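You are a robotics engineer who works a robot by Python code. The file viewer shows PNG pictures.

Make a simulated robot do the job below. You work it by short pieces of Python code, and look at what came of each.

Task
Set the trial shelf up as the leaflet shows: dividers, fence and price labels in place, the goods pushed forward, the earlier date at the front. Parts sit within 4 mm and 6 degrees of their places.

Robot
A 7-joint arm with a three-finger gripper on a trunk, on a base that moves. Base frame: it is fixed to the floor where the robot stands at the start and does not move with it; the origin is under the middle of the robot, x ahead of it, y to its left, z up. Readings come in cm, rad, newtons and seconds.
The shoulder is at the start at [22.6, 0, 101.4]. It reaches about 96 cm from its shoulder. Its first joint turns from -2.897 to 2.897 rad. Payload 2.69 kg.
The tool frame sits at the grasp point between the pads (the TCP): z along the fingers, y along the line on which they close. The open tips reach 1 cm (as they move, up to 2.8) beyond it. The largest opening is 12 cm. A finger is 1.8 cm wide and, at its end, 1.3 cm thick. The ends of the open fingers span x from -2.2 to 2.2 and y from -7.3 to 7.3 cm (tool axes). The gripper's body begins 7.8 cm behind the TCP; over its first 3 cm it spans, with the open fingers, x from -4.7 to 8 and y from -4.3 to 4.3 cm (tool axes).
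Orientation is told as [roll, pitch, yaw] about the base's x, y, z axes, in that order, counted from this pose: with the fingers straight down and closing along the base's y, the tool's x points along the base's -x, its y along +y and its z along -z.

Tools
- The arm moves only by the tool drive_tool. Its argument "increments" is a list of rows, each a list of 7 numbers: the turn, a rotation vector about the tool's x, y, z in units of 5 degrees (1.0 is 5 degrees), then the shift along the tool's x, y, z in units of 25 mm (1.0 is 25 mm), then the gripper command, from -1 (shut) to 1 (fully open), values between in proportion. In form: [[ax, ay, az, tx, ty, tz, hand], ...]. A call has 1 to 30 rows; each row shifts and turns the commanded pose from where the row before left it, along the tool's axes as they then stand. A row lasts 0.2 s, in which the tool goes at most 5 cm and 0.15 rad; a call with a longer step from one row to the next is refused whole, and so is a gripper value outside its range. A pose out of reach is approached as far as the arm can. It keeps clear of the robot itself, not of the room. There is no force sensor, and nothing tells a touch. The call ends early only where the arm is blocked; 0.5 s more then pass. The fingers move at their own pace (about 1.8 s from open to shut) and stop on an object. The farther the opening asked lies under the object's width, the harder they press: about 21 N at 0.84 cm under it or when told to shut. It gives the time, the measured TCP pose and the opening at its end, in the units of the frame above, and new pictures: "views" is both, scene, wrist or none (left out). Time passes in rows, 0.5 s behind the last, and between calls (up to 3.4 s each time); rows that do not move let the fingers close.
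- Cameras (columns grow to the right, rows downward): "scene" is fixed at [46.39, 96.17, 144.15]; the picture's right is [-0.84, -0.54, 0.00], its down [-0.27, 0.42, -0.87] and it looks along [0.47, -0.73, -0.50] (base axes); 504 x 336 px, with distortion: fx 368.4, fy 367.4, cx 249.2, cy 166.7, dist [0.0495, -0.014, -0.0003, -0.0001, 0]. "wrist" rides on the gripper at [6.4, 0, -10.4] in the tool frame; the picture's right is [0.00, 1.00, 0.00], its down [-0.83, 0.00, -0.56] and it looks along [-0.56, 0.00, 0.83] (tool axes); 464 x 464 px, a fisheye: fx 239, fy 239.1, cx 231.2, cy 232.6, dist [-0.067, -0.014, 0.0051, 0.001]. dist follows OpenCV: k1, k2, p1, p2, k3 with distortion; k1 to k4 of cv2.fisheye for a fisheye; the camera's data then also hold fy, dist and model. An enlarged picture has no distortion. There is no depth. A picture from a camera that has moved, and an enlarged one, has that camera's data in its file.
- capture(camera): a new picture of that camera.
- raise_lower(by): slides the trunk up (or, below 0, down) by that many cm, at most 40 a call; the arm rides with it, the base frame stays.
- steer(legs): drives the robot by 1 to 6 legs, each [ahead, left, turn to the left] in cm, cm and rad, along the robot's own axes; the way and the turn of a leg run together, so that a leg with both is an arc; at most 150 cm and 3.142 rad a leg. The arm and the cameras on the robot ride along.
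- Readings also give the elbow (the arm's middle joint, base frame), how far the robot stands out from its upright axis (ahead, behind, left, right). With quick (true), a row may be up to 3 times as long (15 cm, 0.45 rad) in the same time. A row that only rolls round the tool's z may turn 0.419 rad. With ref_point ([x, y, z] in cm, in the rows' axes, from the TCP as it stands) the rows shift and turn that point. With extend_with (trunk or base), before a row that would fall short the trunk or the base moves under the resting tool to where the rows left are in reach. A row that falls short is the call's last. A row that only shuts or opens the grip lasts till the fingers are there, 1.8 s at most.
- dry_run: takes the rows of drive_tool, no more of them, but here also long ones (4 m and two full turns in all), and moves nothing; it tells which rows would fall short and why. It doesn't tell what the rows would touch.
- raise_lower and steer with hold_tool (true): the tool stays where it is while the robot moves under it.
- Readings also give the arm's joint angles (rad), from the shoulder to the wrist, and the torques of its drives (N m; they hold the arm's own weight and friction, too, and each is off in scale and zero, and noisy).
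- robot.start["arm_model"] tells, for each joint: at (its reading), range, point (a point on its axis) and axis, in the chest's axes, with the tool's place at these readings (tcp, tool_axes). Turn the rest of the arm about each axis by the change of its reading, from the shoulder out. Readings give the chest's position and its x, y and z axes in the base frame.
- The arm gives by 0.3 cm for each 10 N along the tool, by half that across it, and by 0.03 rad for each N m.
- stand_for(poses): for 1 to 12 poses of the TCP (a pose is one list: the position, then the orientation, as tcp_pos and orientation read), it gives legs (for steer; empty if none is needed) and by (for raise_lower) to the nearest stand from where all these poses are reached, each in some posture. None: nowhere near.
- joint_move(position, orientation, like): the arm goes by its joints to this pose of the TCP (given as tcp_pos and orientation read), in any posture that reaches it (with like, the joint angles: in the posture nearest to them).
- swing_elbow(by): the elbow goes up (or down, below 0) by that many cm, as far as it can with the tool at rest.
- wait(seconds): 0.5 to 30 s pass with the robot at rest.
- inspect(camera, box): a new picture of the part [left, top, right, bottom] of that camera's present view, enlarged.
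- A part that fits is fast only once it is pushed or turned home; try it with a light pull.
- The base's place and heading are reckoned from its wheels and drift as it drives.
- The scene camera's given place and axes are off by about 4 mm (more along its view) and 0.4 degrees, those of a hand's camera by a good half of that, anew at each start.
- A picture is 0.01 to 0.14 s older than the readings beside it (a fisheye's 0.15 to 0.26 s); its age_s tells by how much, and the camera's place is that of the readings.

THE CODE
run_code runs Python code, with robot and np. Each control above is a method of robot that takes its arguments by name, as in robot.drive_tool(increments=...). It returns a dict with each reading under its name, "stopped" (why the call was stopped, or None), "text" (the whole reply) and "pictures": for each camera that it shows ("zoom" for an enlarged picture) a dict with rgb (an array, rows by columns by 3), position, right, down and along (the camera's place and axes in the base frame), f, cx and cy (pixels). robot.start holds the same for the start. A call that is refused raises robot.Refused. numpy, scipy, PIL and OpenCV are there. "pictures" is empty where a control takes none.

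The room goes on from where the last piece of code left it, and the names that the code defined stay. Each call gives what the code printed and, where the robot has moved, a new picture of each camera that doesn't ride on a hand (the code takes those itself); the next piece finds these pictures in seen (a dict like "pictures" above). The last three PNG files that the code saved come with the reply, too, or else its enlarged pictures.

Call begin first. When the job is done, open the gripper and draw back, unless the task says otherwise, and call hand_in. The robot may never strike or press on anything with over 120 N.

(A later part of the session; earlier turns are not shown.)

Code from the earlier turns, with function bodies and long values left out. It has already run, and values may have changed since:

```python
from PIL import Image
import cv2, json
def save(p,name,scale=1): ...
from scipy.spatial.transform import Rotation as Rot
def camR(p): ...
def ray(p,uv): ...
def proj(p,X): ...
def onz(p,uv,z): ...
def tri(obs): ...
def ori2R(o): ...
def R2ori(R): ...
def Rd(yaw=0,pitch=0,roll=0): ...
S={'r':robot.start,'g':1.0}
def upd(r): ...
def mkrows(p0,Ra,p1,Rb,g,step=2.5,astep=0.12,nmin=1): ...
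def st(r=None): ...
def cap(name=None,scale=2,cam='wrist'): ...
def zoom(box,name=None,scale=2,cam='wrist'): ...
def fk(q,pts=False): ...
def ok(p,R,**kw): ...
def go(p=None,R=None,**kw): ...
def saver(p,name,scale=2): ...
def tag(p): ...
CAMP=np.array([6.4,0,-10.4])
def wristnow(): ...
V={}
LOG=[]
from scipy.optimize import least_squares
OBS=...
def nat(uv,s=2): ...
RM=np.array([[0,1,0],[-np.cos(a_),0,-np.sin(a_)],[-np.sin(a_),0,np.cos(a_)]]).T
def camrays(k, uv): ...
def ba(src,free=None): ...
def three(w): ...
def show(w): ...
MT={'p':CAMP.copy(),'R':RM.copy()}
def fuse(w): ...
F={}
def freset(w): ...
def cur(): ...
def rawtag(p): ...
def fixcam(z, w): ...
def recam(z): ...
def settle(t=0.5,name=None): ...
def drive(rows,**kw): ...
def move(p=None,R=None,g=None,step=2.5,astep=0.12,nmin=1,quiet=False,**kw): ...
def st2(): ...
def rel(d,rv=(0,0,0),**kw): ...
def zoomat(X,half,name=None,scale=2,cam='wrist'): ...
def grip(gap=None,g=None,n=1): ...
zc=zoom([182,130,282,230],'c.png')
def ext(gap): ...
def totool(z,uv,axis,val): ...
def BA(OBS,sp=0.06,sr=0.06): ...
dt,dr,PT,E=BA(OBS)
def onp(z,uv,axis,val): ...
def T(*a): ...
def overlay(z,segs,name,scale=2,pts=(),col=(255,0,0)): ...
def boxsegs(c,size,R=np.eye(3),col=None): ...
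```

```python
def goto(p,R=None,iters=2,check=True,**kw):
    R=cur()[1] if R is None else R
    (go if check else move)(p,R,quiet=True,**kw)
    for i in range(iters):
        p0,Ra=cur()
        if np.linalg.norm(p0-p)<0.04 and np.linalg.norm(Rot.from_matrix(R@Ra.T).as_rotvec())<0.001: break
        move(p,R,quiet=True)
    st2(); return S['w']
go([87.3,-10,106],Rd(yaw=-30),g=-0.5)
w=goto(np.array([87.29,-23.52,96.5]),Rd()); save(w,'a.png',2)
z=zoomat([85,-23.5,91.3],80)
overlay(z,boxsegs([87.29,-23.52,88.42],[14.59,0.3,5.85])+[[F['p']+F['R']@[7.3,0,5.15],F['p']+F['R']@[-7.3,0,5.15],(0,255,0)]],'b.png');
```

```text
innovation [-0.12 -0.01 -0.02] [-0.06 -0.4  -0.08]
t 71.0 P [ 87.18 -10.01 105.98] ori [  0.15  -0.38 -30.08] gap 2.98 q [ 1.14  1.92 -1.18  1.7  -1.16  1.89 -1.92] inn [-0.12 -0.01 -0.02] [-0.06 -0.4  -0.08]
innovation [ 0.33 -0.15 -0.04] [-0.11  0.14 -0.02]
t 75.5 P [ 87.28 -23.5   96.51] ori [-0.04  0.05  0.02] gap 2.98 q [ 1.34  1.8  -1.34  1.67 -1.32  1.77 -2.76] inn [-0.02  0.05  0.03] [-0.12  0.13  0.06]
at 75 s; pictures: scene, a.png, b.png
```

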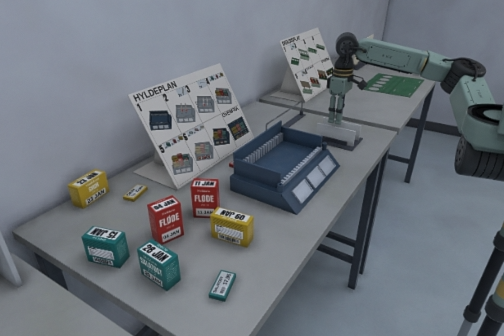

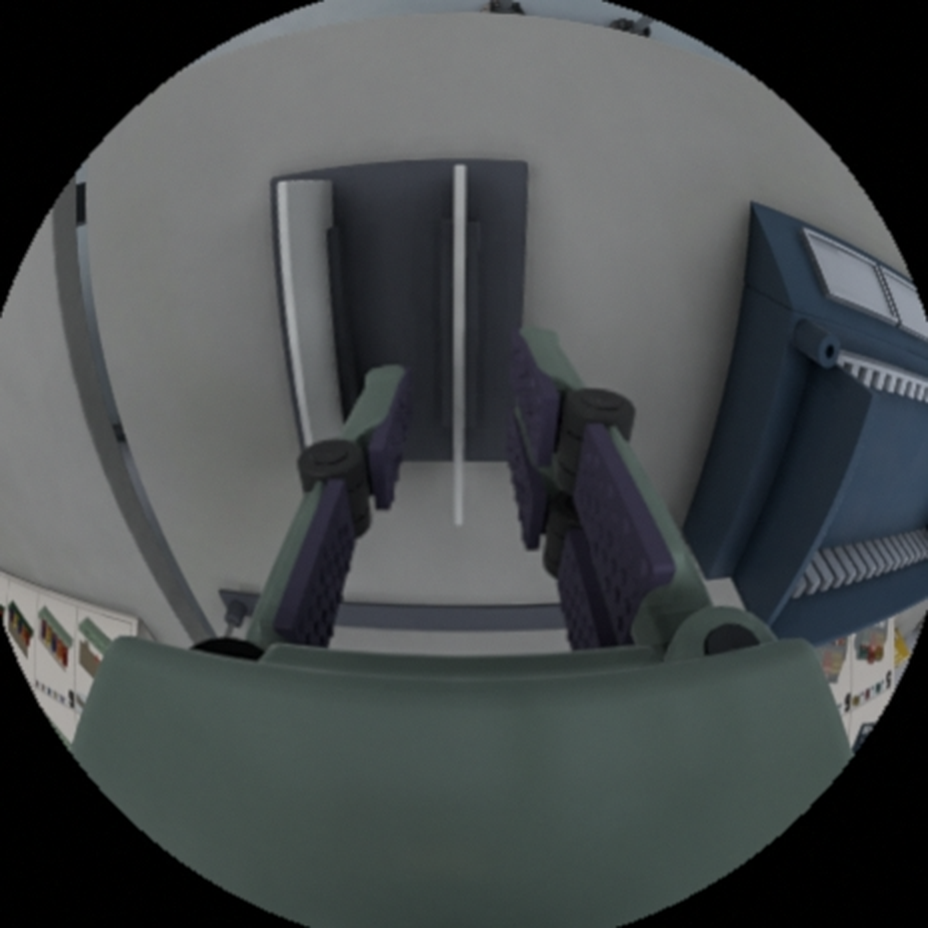

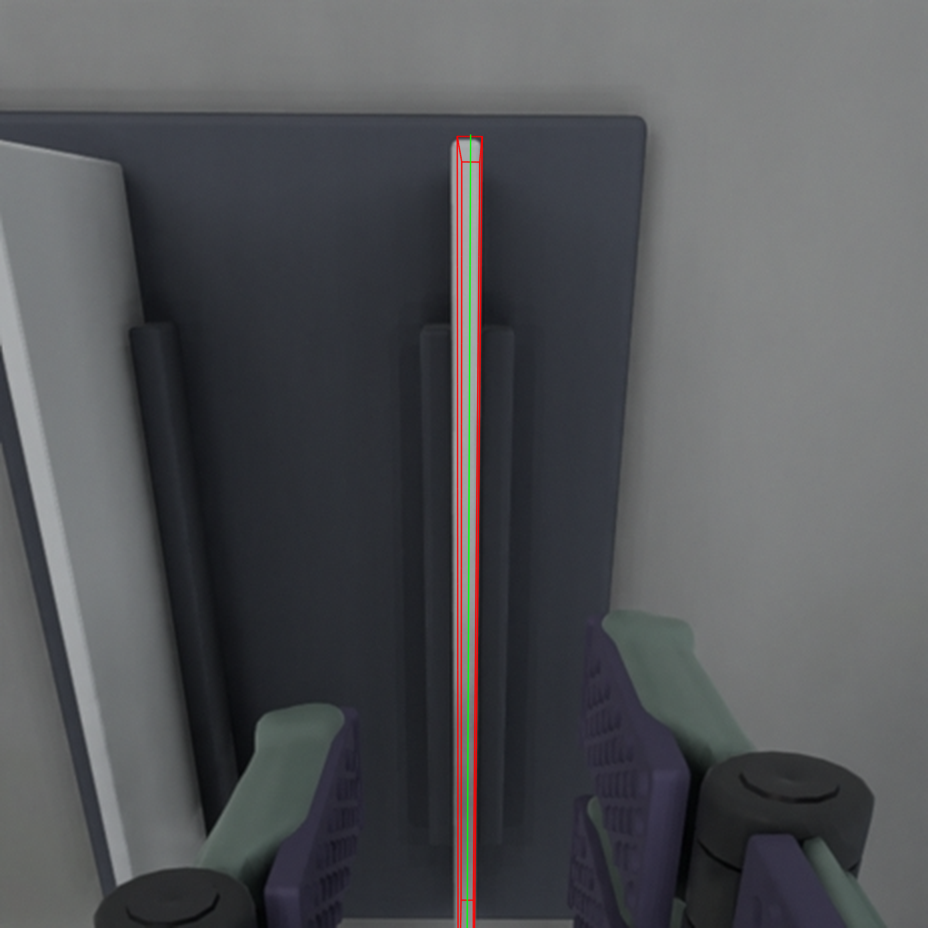

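```python
w=goto(np.array([87.3,-23.55,91.5]),Rd(),step=1.2)
w=grip(g=-1); print('gap',w['gap']); st2()
z=zoomat([80,-23.5,91.3],40,'a.png'); DG0=z
w=rel([0,0,1.0],step=0.5); w=rel([0,0,3.0],step=1); save(w,'b.png',2)
z=zoomat(F['p']+[-7.3,0,0],40,'c.png'); DG1=z
```

```text
t 79.5 P [ 87.27 -23.53  91.49] ori [-0.05  0.03  0.01] gap 2.96 q [ 1.36  1.73 -1.41  1.73 -1.39  1.71 -2.74] inn [-0.11  0.05 -0.04] [-0.14  0.08  0.04]
innovation [-0.05  0.02 -0.01] [0.31 0.34 0.02]
gap 0.37
t 80.9 P [ 87.21 -23.51  91.48] ori [0.26 0.37 0.03] gap 0.37 q [ 1.35  1.73 -1.41  1.72 -1.38  1.71 -2.75] inn [-0.05  0.02 -0.01] [0.31 0.34 0.02]
t 82.2 P [ 87.17 -23.49  92.44] ori [0.25 0.39 0.06] gap 0.37 q [ 1.35  1.74 -1.39  1.72 -1.37  1.72 -2.75] inn [-0.08  0.04 -0.07] [-0.02  0.05  0.05]
t 83.7 P [ 87.19 -23.47  95.49] ori [0.27 0.41 0.05] gap 0.37 q [ 1.34  1.78 -1.35  1.68 -1.33  1.76 -2.76] inn [0.05 0.05 0.1 ] [ 0.04  0.03 -0.03]
at 84 s; pictures: scene, a.png, b.png, c.png
```

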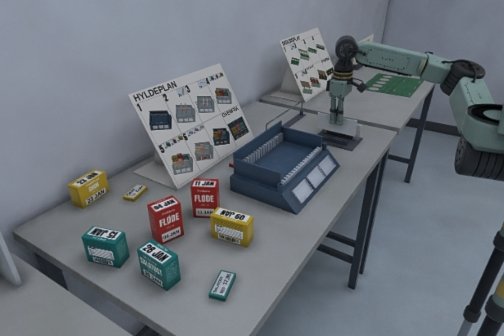

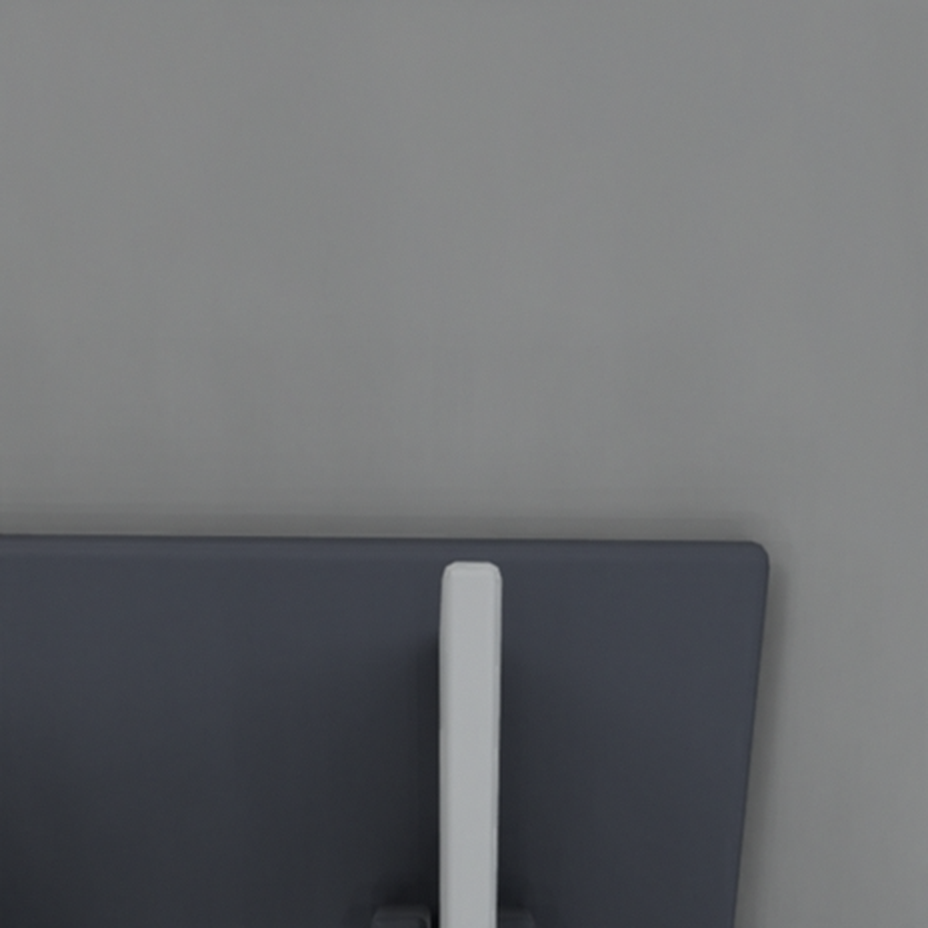

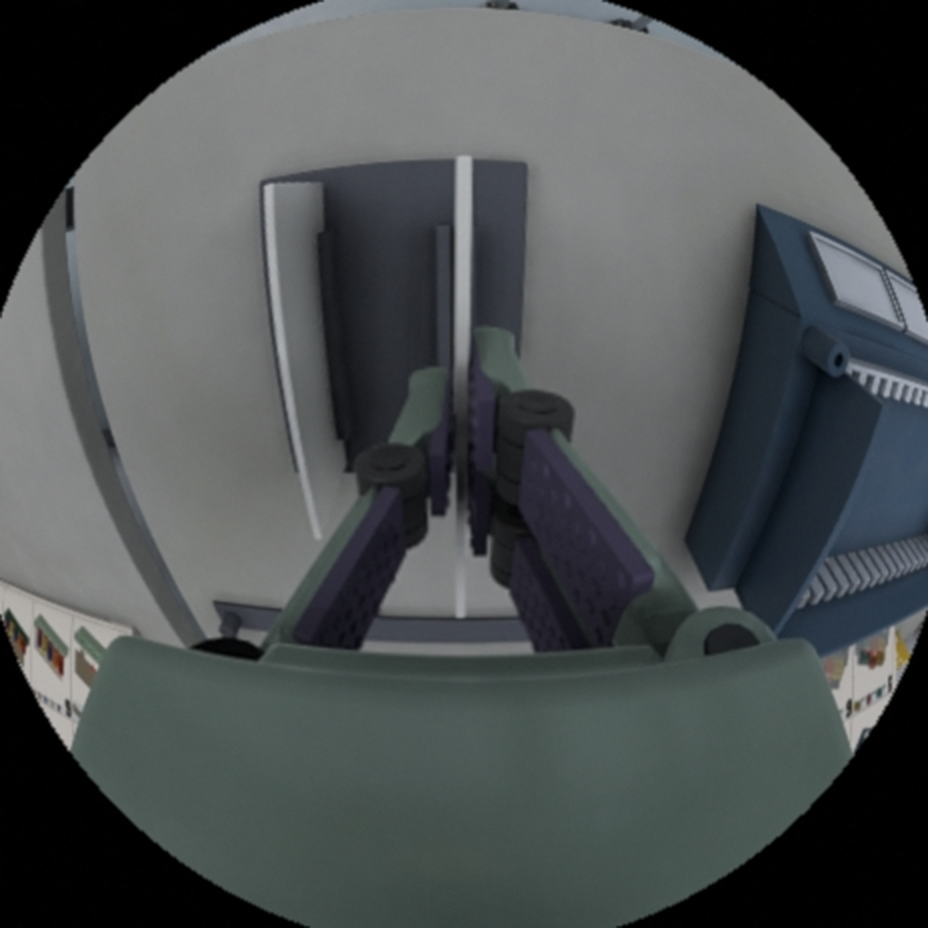

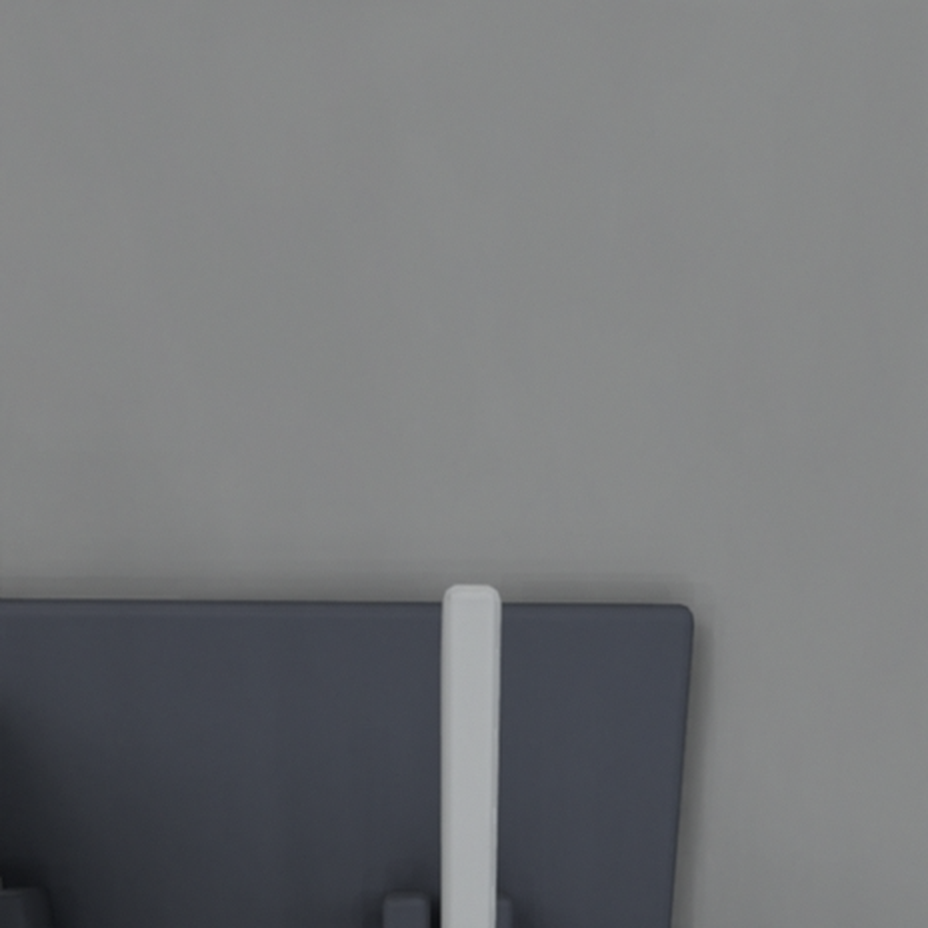

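```python
go([87.3,-23.5,106],Rd())
w=goto(np.array([92.5,10.42,104.5]),Rd()); save(w,'a.png',2)
D1f=zoomat(F['p']+[-7.3,0,0],45,'b.png')
D1r=zoomat(F['p']+[7.3,0,-3],45,'c.png')
```

```text
t 85.7 P [ 87.33 -23.43 105.96] ori [ 0.08 -0.23  0.02] gap 0.37 q [ 1.3   1.92 -1.24  1.52 -1.22  1.89 -2.8 ] inn [ 0.04  0.09 -0.06] [ 0.1  -0.28  0.02]
t 91.2 P [ 92.5   10.41 104.51] ori [-0.08 -0.02 -0.02] gap 0.0 q [ 0.64  2.03 -1.39  1.52 -1.11  1.75 -2.18] inn [ 0.01 -0.02  0.04] [-0.21 -0.06 -0.04]
at 91 s; pictures: scene, a.png, b.png, c.png
```

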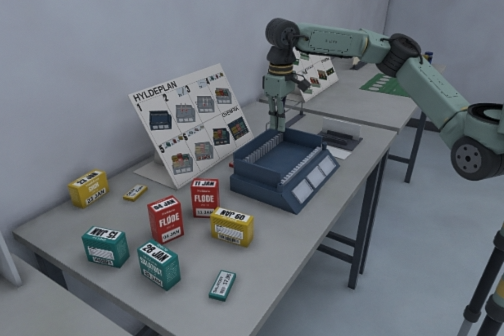

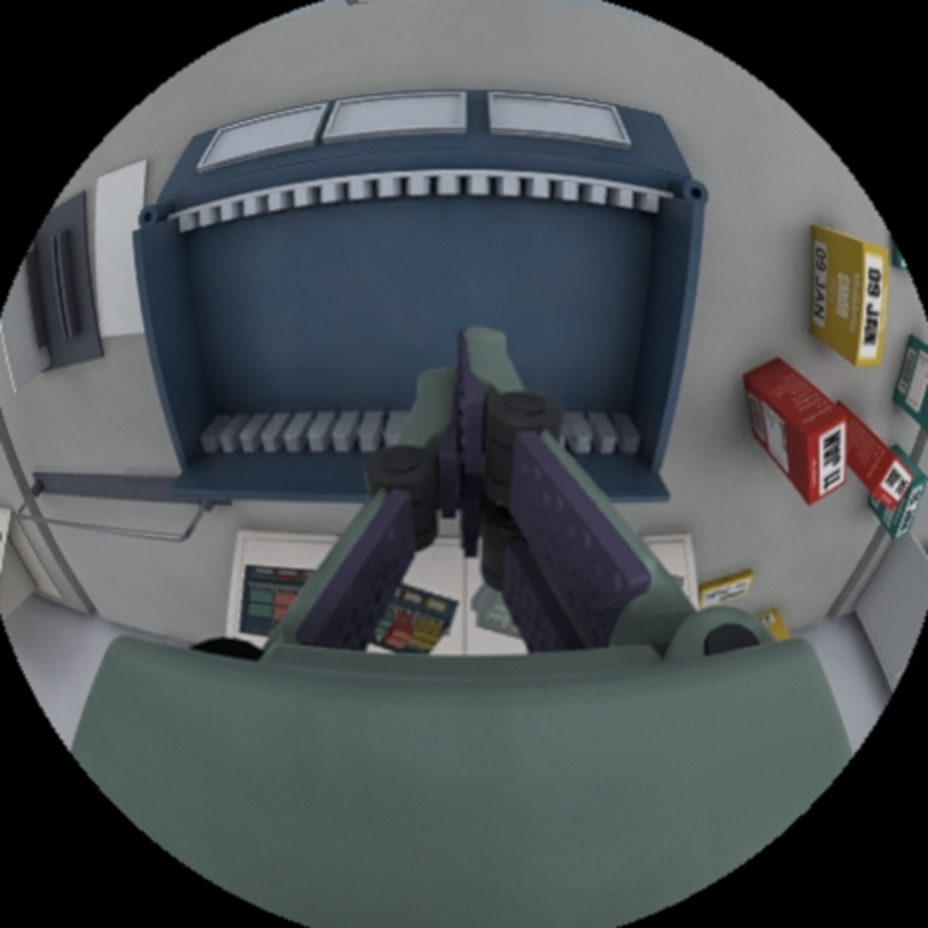

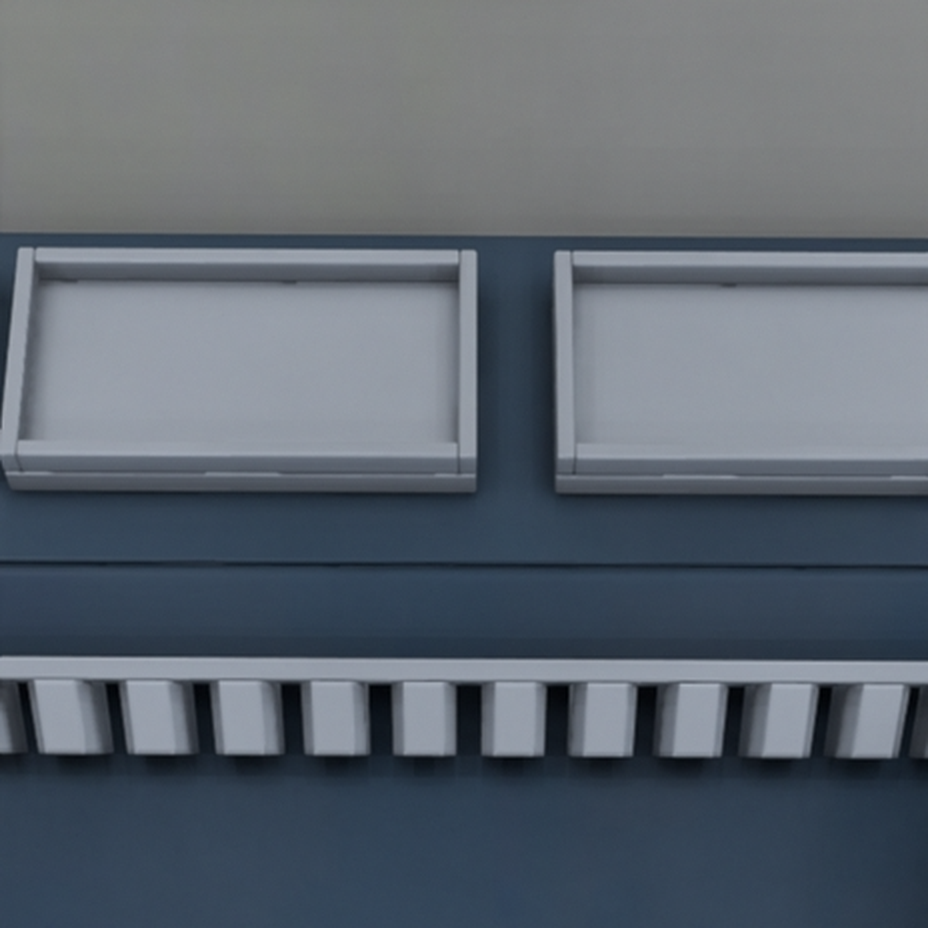

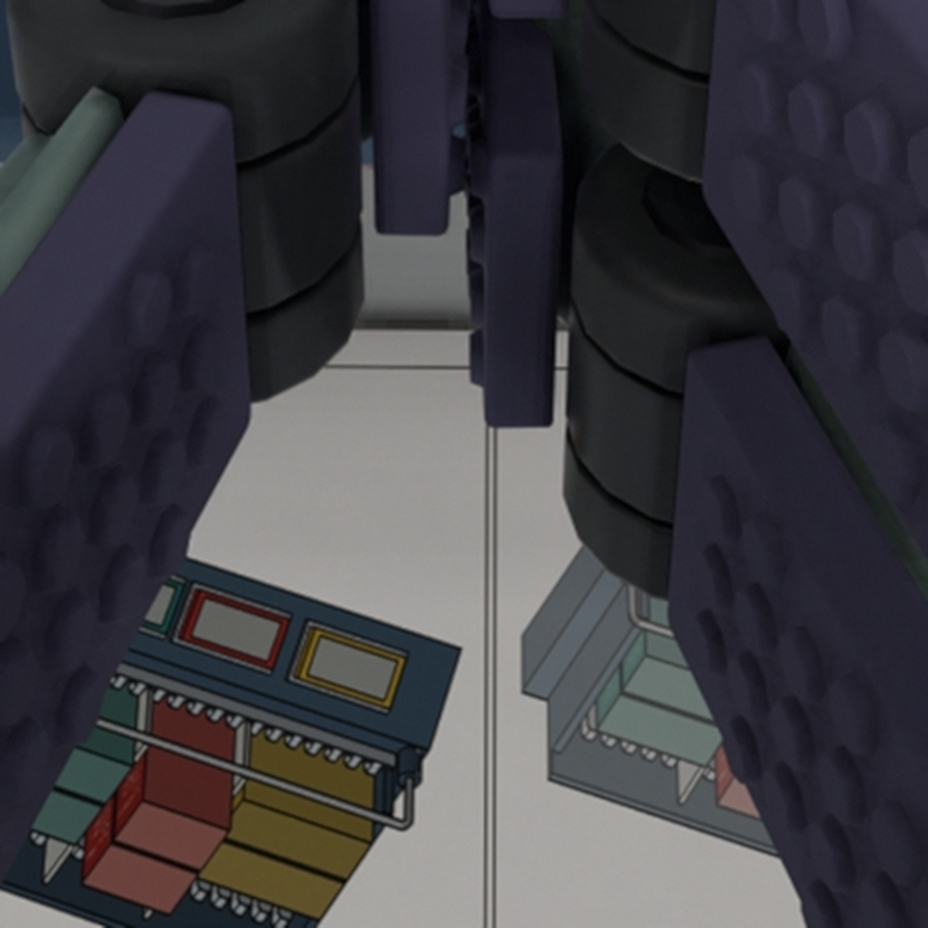

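```python
for w in LOG[-7:]: print(w['P'],w['gap'])
ims=[w['rgb'] for w in LOG[-6:-2]]
Image.fromarray(np.vstack([np.hstack(ims[:2]),np.hstack(ims[2:])]).astype(np.uint8)).save('a.png')
z=zoomat([87,-15,86],35,'b.png',cam='scene')
```

```text
[ 87.21 -23.51  91.48] 0.37
[ 87.17 -23.49  92.44] 0.37
[ 87.19 -23.47  95.49] 0.37
[ 87.33 -23.43 105.96] 0.37
[ 92.48  10.36 104.49] 0.0
[ 92.51  10.47 104.51] 0.0
[ 92.5   10.41 104.51] 0.0
at 91 s; pictures: a.png, b.png
```

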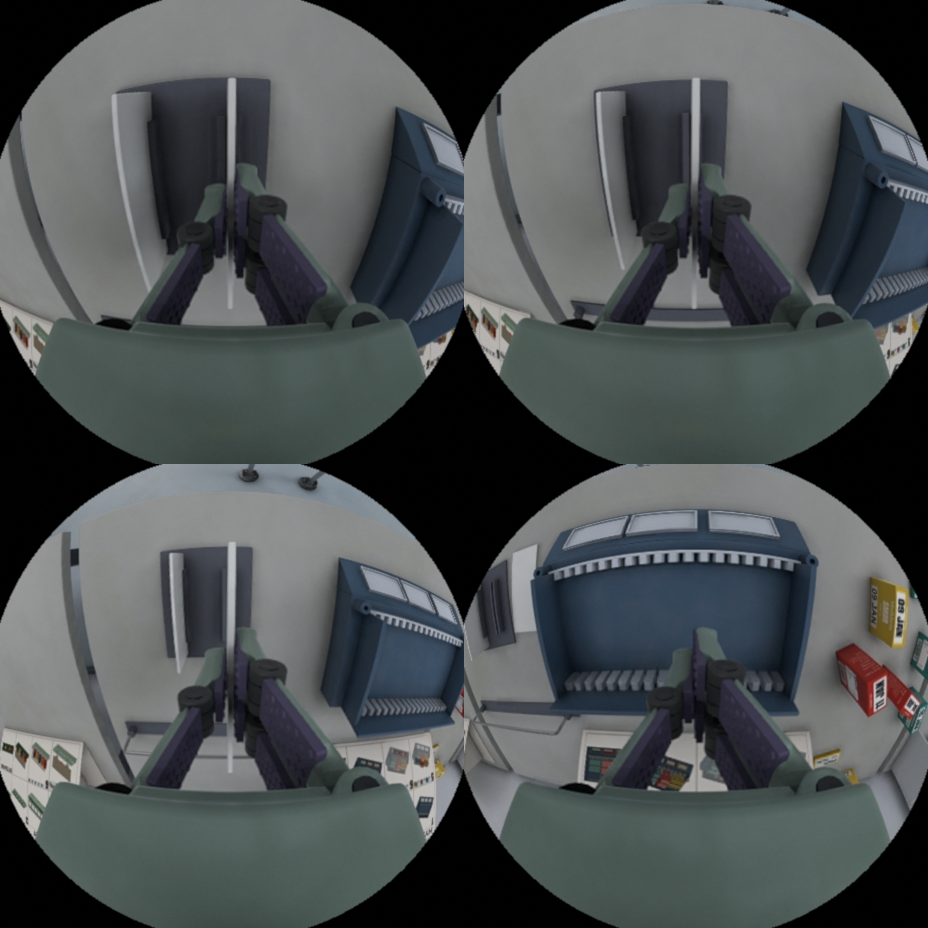

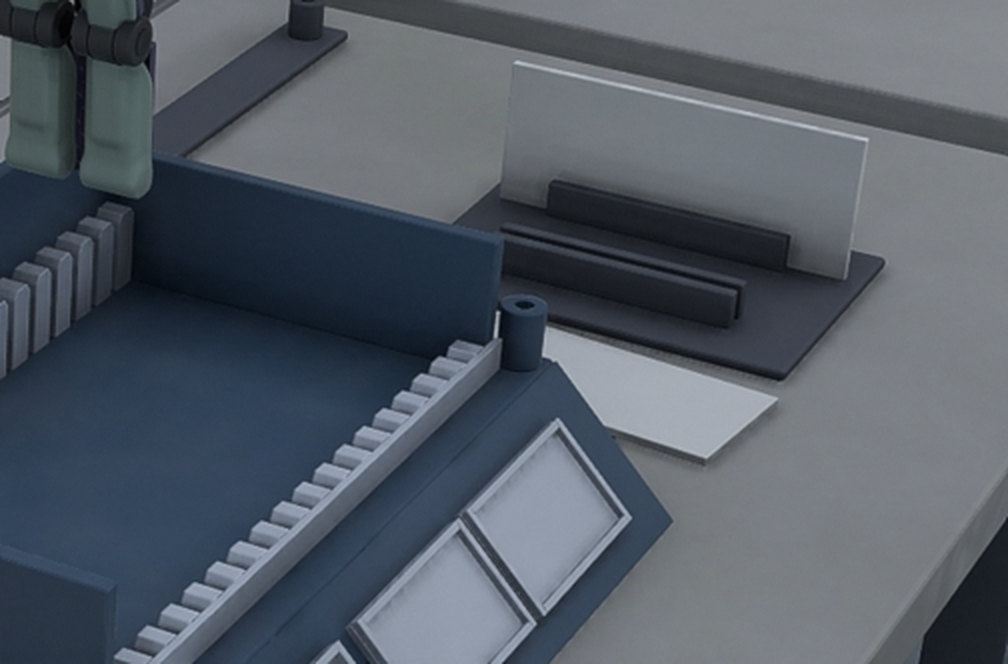

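```python
go([88,-14,104],Rd(),g=1)
w=rel([0,0,-1]); V['J']=w; save(w,'a.png',2)
V['J1']=zoomat([86,-14,85],80,'b.png')
print('thickness',totool(DG1,nat((442,640)),2,0.12),totool(DG1,nat((501,640)),2,0.12))
```

```text
t 94.2 P [ 88.15 -13.96 104.01] ori [0.08 0.27 0.1 ] gap 11.97 q [ 1.2   1.93 -1.26  1.66 -1.17  1.83 -2.57] inn [0.17 0.04 0.01] [0.08 0.28 0.1 ]
t 95.2 P [ 88.12 -13.91 103.04] ori [0.08 0.27 0.1 ] gap 11.97 q [ 1.2   1.92 -1.27  1.68 -1.18  1.81 -2.56] inn [-0.07  0.1   0.07] [-0.  0.  0.]
thickness [ 6.94 -0.12  0.12] [6.94 0.24 0.12]
at 95 s; pictures: scene, a.png, b.png
```

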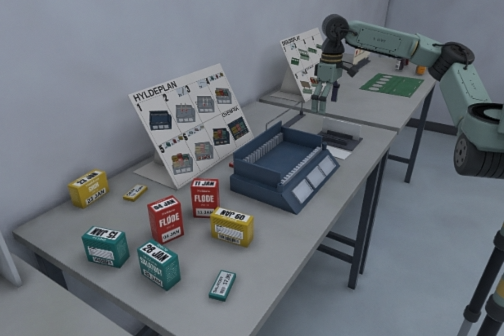

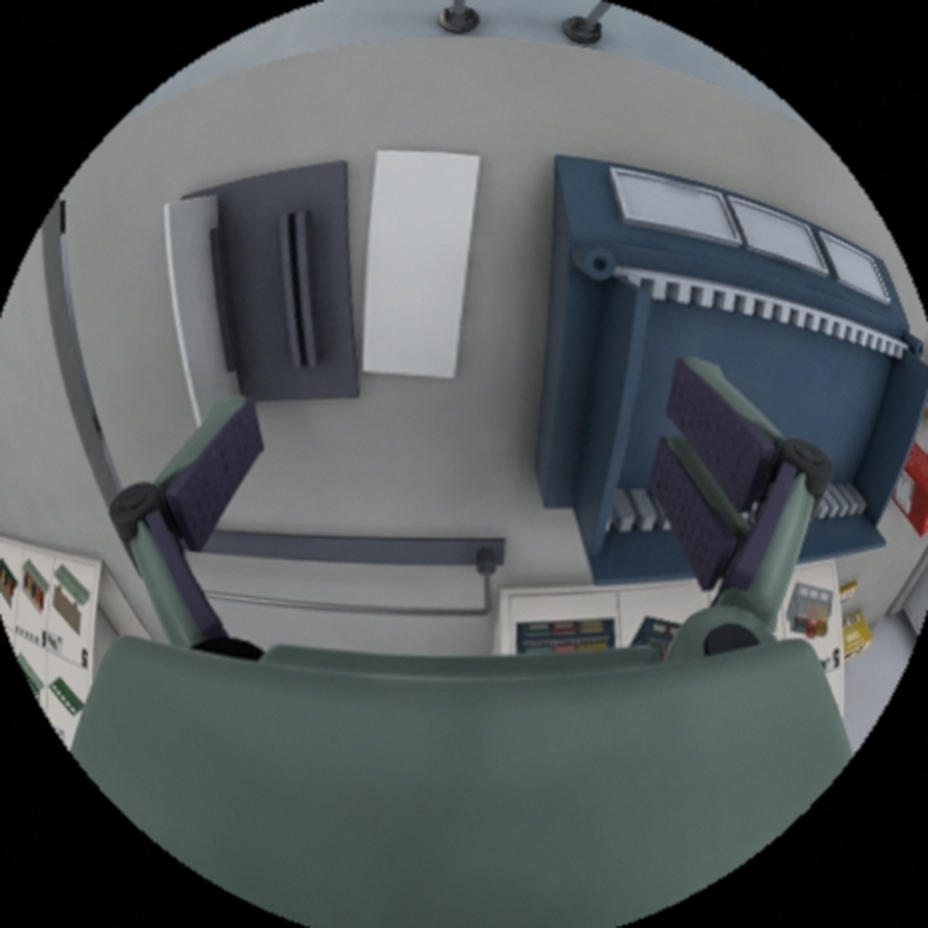

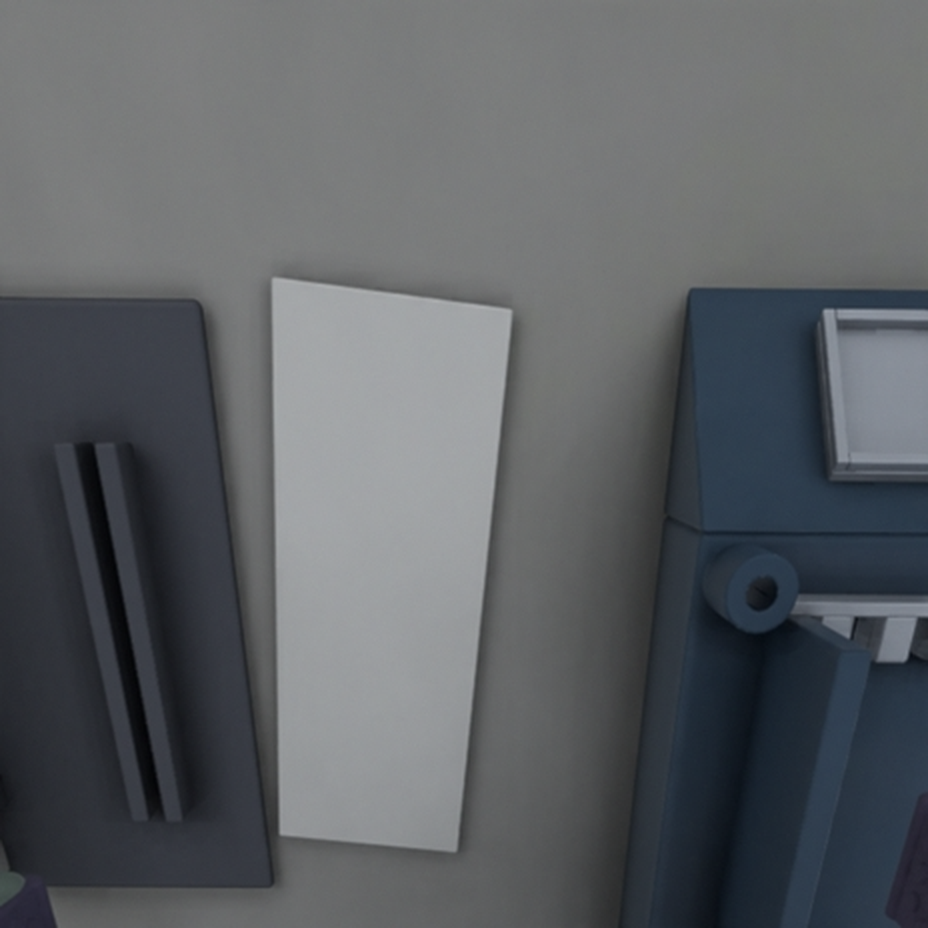

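```python
print([onp(V['J1'],u,2,85.25) for u in [(272,277),(513,310),(458,852),(279,835)]])
go([87.3,-29.53,98],Rd(),g=-0.5)
w=goto(np.array([87.3,-29.53,90.7]),Rd(),step=1.0)
z=zoomat([83,-29.5,91.3],70); overlay(z,boxsegs([87.29,-29.53,88.42],[14.59,0.36,5.85]),'a.png')
def tq(n=4):
    return np.mean([upd(robot.wait(seconds=0.5))['joint torques'] for i in range(n)],0)
w=grip(g=-1); w=grip(g=-1,n=3); print('gap',w['gap']); st2(); t0=tq(); print(t0)
def ends(name=None):
    zf=zoomat(F['p']+F['R']@[7.3,0,-0.6],25); zr=zoomat(F['p']+F['R']@[-7.3,0,-0.6],20)
    if name: Image.fromarray(np.hstack([zf['rgb'],zr['rgb']]).astype(np.uint8)).save(name)
    return zf,zr
E0=ends('b.png')
```

```text
[array([ 78.89, -18.78,  85.25]), array([ 79.48, -12.85,  85.25]), array([ 93.95, -14.23,  85.25]), array([ 93.39, -20.22,  85.25])]
innovation [-0.13 -0.18 -0.07] [ 0.39 -0.25  0.19]
t 97.6 P [ 87.17 -29.71  97.93] ori [ 0.39 -0.25  0.19] gap 2.97 q [ 1.38  1.79 -1.34  1.53 -1.34  1.8  -2.93] inn [-0.13 -0.18 -0.07] [ 0.39 -0.25  0.19]
innovation [0.13 0.19 0.01] [-0.44 -0.04  0.1 ]
innovation [ 0.06  0.   -0.17] [-0.01  0.22 -0.41]
t 102.0 P [ 87.29 -29.54  90.75] ori [ 0.14 -0.13  0.05] gap 2.97 q [ 1.4   1.7  -1.42  1.61 -1.43  1.71 -2.91] inn [-0.01 -0.01  0.09] [ 0.27 -0.25  0.1 ]
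gap 0.36
t 104.7 P [ 87.29 -29.54  90.75] ori [ 0.14 -0.13  0.05] gap 0.36 q [ 1.4   1.7  -1.42  1.61 -1.43  1.71 -2.91] inn [ 0.02 -0.14  0.03] [ 0.11 -0.07  0.05]
[-0.04 21.38 11.63 -2.47 -0.2  -0.11  0.1 ]
at 107 s; pictures: scene, a.png, b.png
```

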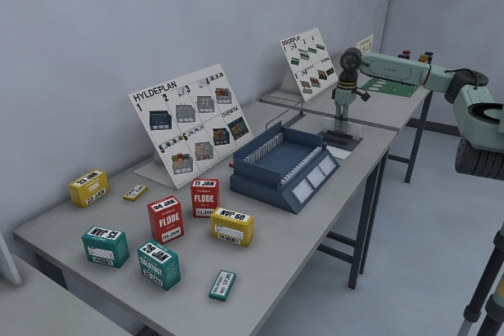

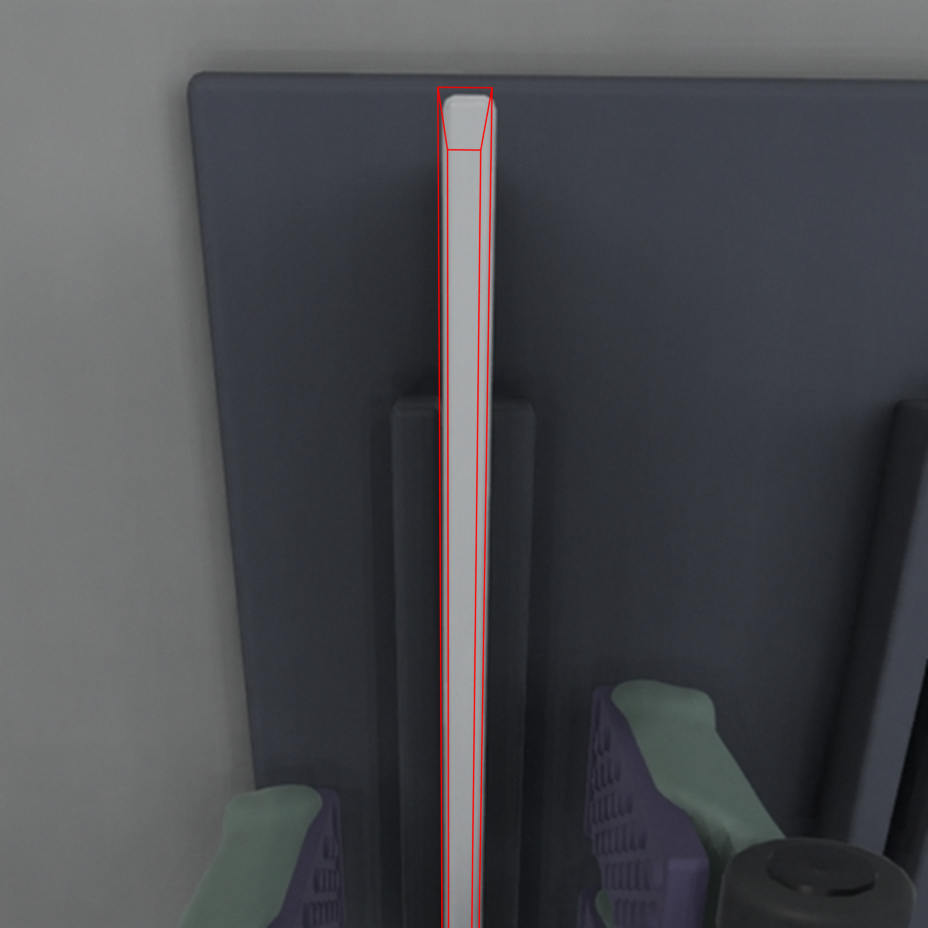

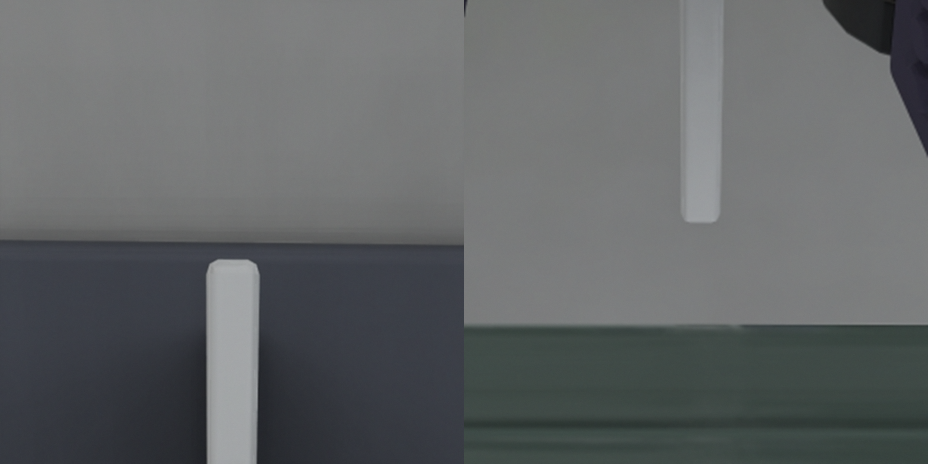

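```python
pc=F['p'].copy()
def rawstep(d,n=1,g=None):
    p0,Ra=cur(); g=S['g'] if g is None else g; S['g']=g
    return drive(mkrows(p0,Ra,p0+np.array(d,float),Ra,g,2.5,0.12,n))
rawstep([0,0,-0.3],2); w=settle(); t1=tq(); print(t1-t0, w['meas'][0]-pc, w['gap'])
E1=ends('a.png')
def divtop(E):
    zf,zr=E; out=[]
    for z,sg in ((zf,1),(zr,-1)):
        g=cv2.cvtColor(z['rgb'].astype(np.uint8),cv2.COLOR_RGB2GRAY).astype(float)
        out.append(g)
    return out
print(totool(E0[0],(233,260),2,-0.6),totool(E0[1],(701-464,222),2,-0.6))
rawstep([0,0,0.3],2); w=settle(); t2=tq(); print(t2-t0, w['meas'][0]-pc, w['gap'])
E2=ends('b.png')
for E_ in (E1,E2): print([(z['cx'],z['cy']) for z in E_],[(z['cx'],z['cy']) for z in E0])
```

```text
innovation [-0.03 -0.15  0.29] [ 0.05 -0.13  0.05]
[-0.03 -3.29 -3.16  0.43  0.   -0.04  0.01] [-0.03 -0.15 -0.01] 0.36
[ 7.29  0.02 -0.6 ] [-7.28  0.01 -0.6 ]
innovation [-0.05  0.07 -0.29] [0.1  0.   0.06]
[ 0.12 -0.15 -0.09  0.02 -0.07 -0.01  0.  ] [-0.07 -0.08  0.  ] 0.36
[(233.2, 1196.1), (249.4, -411.6)] [(233.2, 1196.1), (249.4, -411.6)]
[(233.2, 1196.1), (249.4, -411.6)] [(233.2, 1196.1), (249.4, -411.6)]
at 113 s; pictures: scene, a.png, b.png
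```

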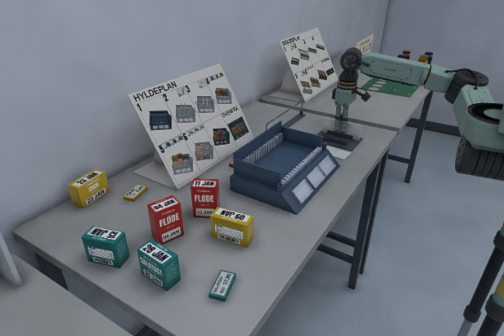

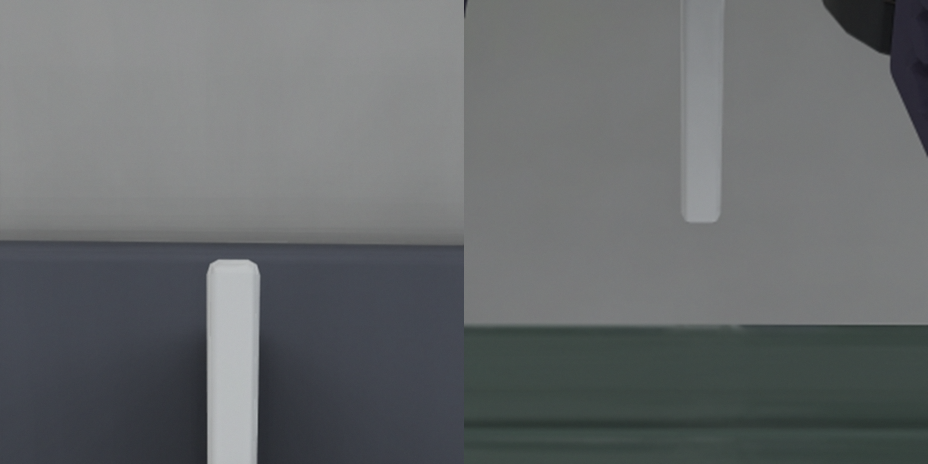

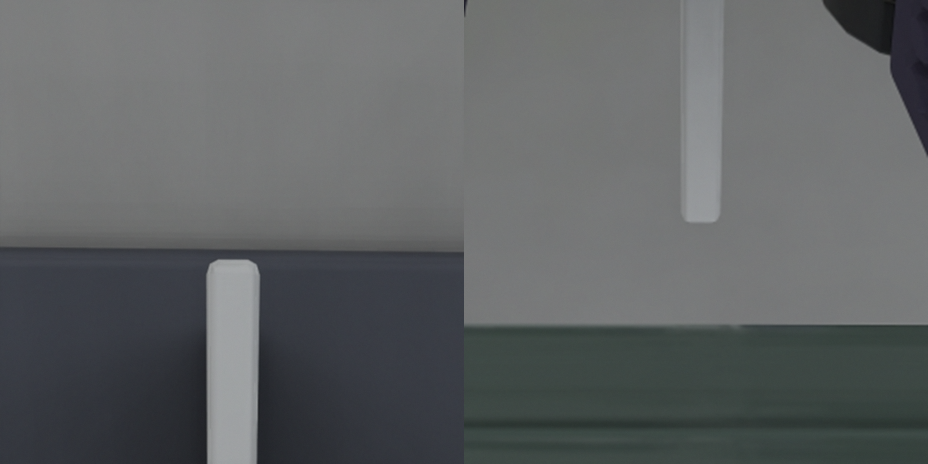

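```python
def carry(p,R=None,step=1.0,astep=0.06,mingap=0.2,seg=8,check=True):
    p=np.array(p,float); p0,Ra=cur(); R=Ra if R is None else R
    if check:
        t=ok(p,R)
        if not t.startswith('every row is in reach'): print(t); raise RuntimeError('unreachable')
    rv=Rot.from_matrix(Ra.T@R).as_rotvec(); L=np.linalg.norm(p-p0); A=np.linalg.norm(rv)
    n=int(max(3,np.ceil(1.5*L/step),np.ceil(1.5*A/astep)))
    s=np.linspace(0,1,n+1); s=3*s**2-2*s**3
    rows=[];Rk=Ra.copy()
    for ds in np.diff(s):
        rows.append([float(x) for x in list(np.degrees(rv*ds)/5)+list(Rk.T@((p-p0)*ds)/2.5)+[S['g']]]); Rk=Rk@Rot.from_rotvec(rv*ds).as_matrix()
    for i in range(0,n,30):
        r=drive(rows[i:i+30])
        if r['stopped']: settle(); raise RuntimeError('stopped')
        if r['finger_gap']<mingap: settle(); st2(); raise RuntimeError('lost')
    w=settle(); return w
carry([87.3,-29.53,94],Rd(),step=0.6)
carry([87.3,-29.53,102.2],Rd())
carry([91.5,-10,102.2],Rd()); st2()
w=carry([92.0,10.42,102.2],Rd()); st2()
w=goto(np.array([92.3,10.42,100]),Rd(),step=0.6); save(w,'a.png',2)
E3=ends('b.png')
z=zoomat([85.5,10.4,91],45,'c.png'); K1=z
```

```text
t 125.7 P [ 91.53 -10.08 102.23] ori [-0.2  -0.23  0.02] gap 0.36 q [ 1.07  1.91 -1.32  1.62 -1.22  1.79 -2.51] inn [ 0.03 -0.09  0.04] [-0.21 -0.25  0.02]
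t 132.8 P [ 92.02  10.42 102.16] ori [0.18 0.06 0.01] gap 0.36 q [ 0.66  1.99 -1.4   1.58 -1.14  1.72 -2.15] inn [ 0.02 -0.   -0.05] [0.19 0.06 0.02]
t 136.7 P [ 92.32  10.43 100.01] ori [0.06 0.04 0.02] gap 0.36 q [ 0.66  1.96 -1.42  1.61 -1.17  1.7  -2.15] inn [0.06 0.04 0.02] [0.18 0.11 0.06]
at 137 s; pictures: scene, a.png, b.png, c.png
```

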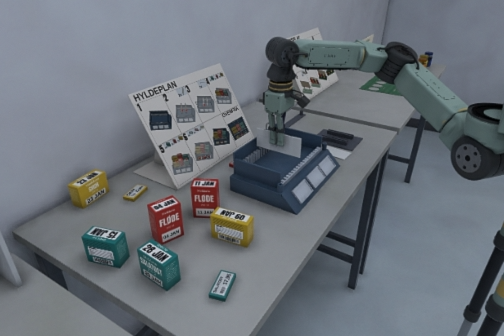

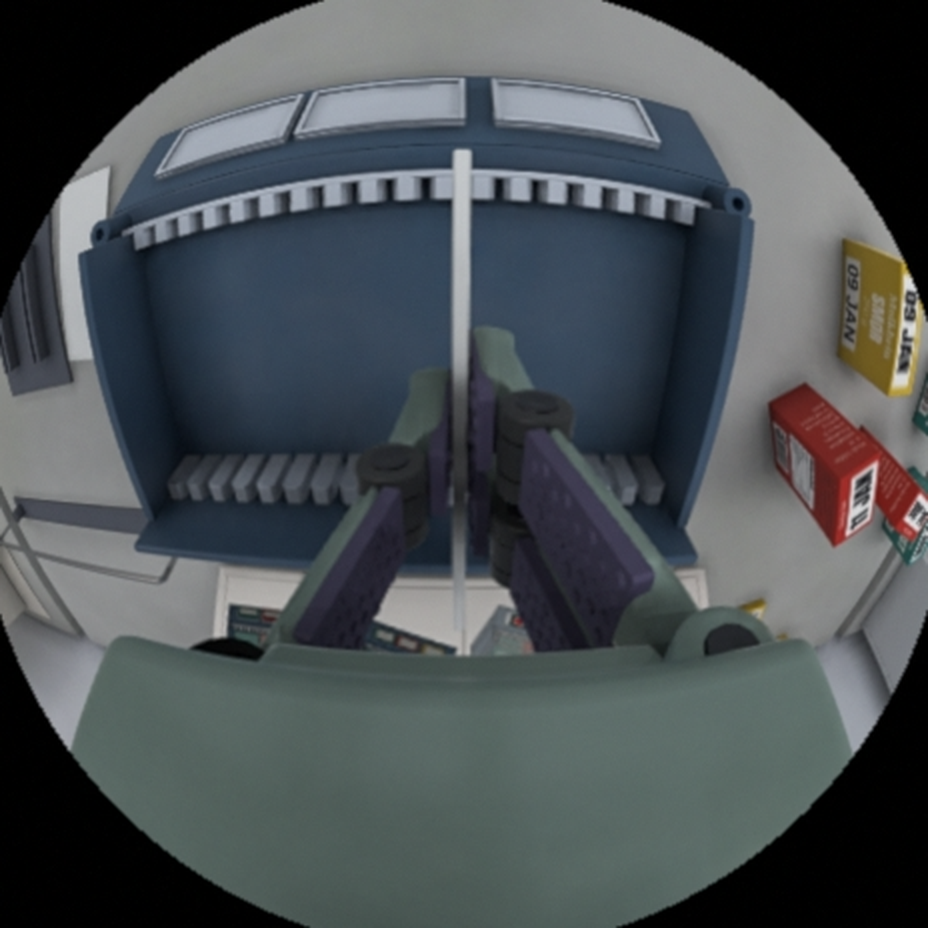

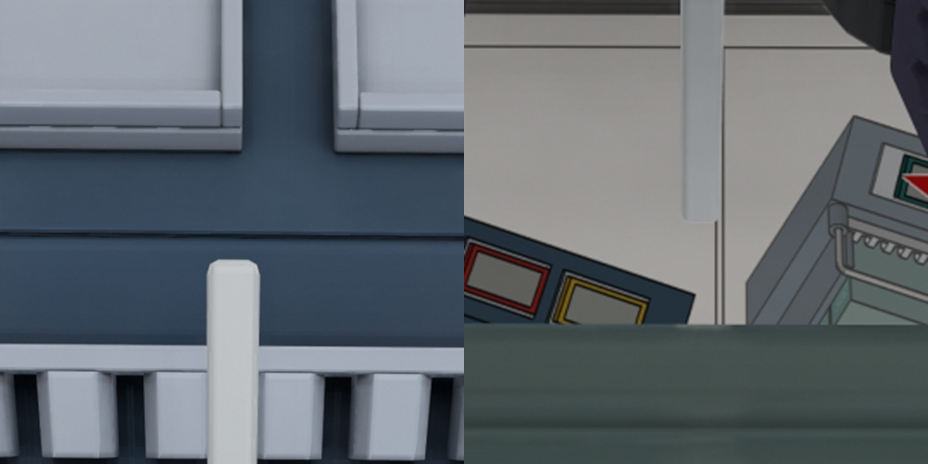

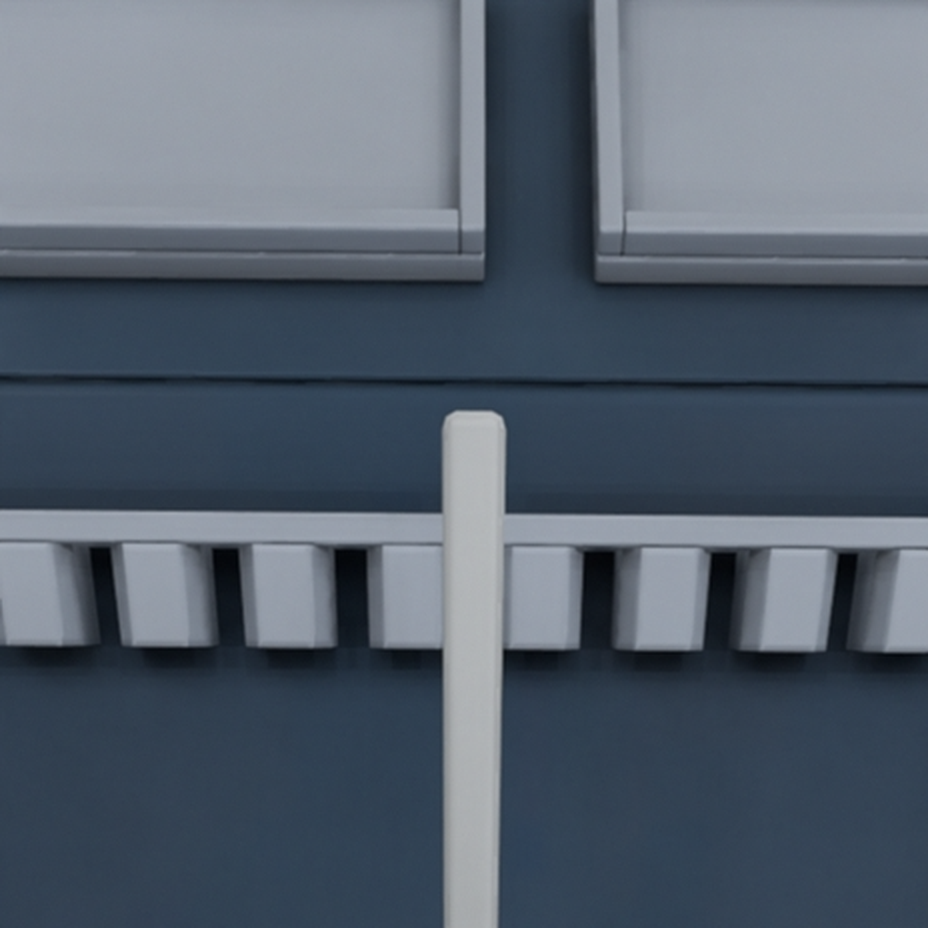

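```python
print('lip',onp(K1,(350,544),2,91.15),onp(K1,(600,547),2,91.15),'slot',onp(K1,(475,600),2,90.9))
def jac(q):
    p,R=fk(q); J=np.zeros((6,7))
    for i in range(7):
        d=np.array(q,float); d[i]+=1e-4; p2,R2=fk(d); J[:3,i]=(p2-p)/1e-4/100; J[3:,i]=Rot.from_matrix(R2@R.T).as_rotvec()/1e-4
    return np.kron(np.eye(2),np.array(S['r']['chest axes']).T)@J
def force(dt):
    J=jac(S['r']['joint angles']); sig=np.array([.1,.15,.12,.08,.04,.04,.03])
    A=np.vstack([-J.T/sig[:,None],np.diag([1/30,1/30,1/30,1/0.5,1/0.5,1/0.5])]); b=np.r_[dt/sig,np.zeros(6)]
    return np.linalg.lstsq(A,b,rcond=None)[0]   # wrench on the tool
def descend(dirv,total,step=0.25,fmax=5,tb=None,verbose=True):
    dirv=np.array(dirv,float); dirv/=np.linalg.norm(dirv)
    tb=tq(2) if tb is None else tb; done=0; p0=F['p'].copy()
    while done<total-1e-6:
        s=min(step,total-done); r=rawstep(dirv*s,1); done+=s
        t=(np.array(r['joint torques'])+np.array(upd(robot.wait(seconds=0.5))['joint torques']))/2
        f=force(t-tb)
        if verbose: print(round(done,2),'cmd',F['p'],'tcp',np.array(S['r']['tcp_pos']),'F',f,'gap',S['r']['finger_gap'])
        if np.linalg.norm(f[:3])>fmax or r['stopped']: break
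        if np.linalg.norm(f[:3])<1.5: tb=0.5*tb+0.5*t
    return done,f
w=goto(np.array([92.85,10.42,98.8]),Rd(),step=0.4)
z=zoomat([85.5,10.4,91],45,'a.png'); K2=z
zoomat([93,10.4,94],28,'b.png',cam='scene');
```

```text
lip [85.34  9.04 91.15] [85.35 11.91 91.15] slot [85.86 10.48 90.9 ]
t 140.1 P [92.86 10.41 98.78] ori [-0.08 -0.05  0.01] gap 0.36 q [ 0.65  1.95 -1.44  1.61 -1.19  1.68 -2.15] inn [ 0.04 -0.04 -0.06] [-0.28 -0.18  0.04]
at 140 s; pictures: scene, a.png, b.png
```

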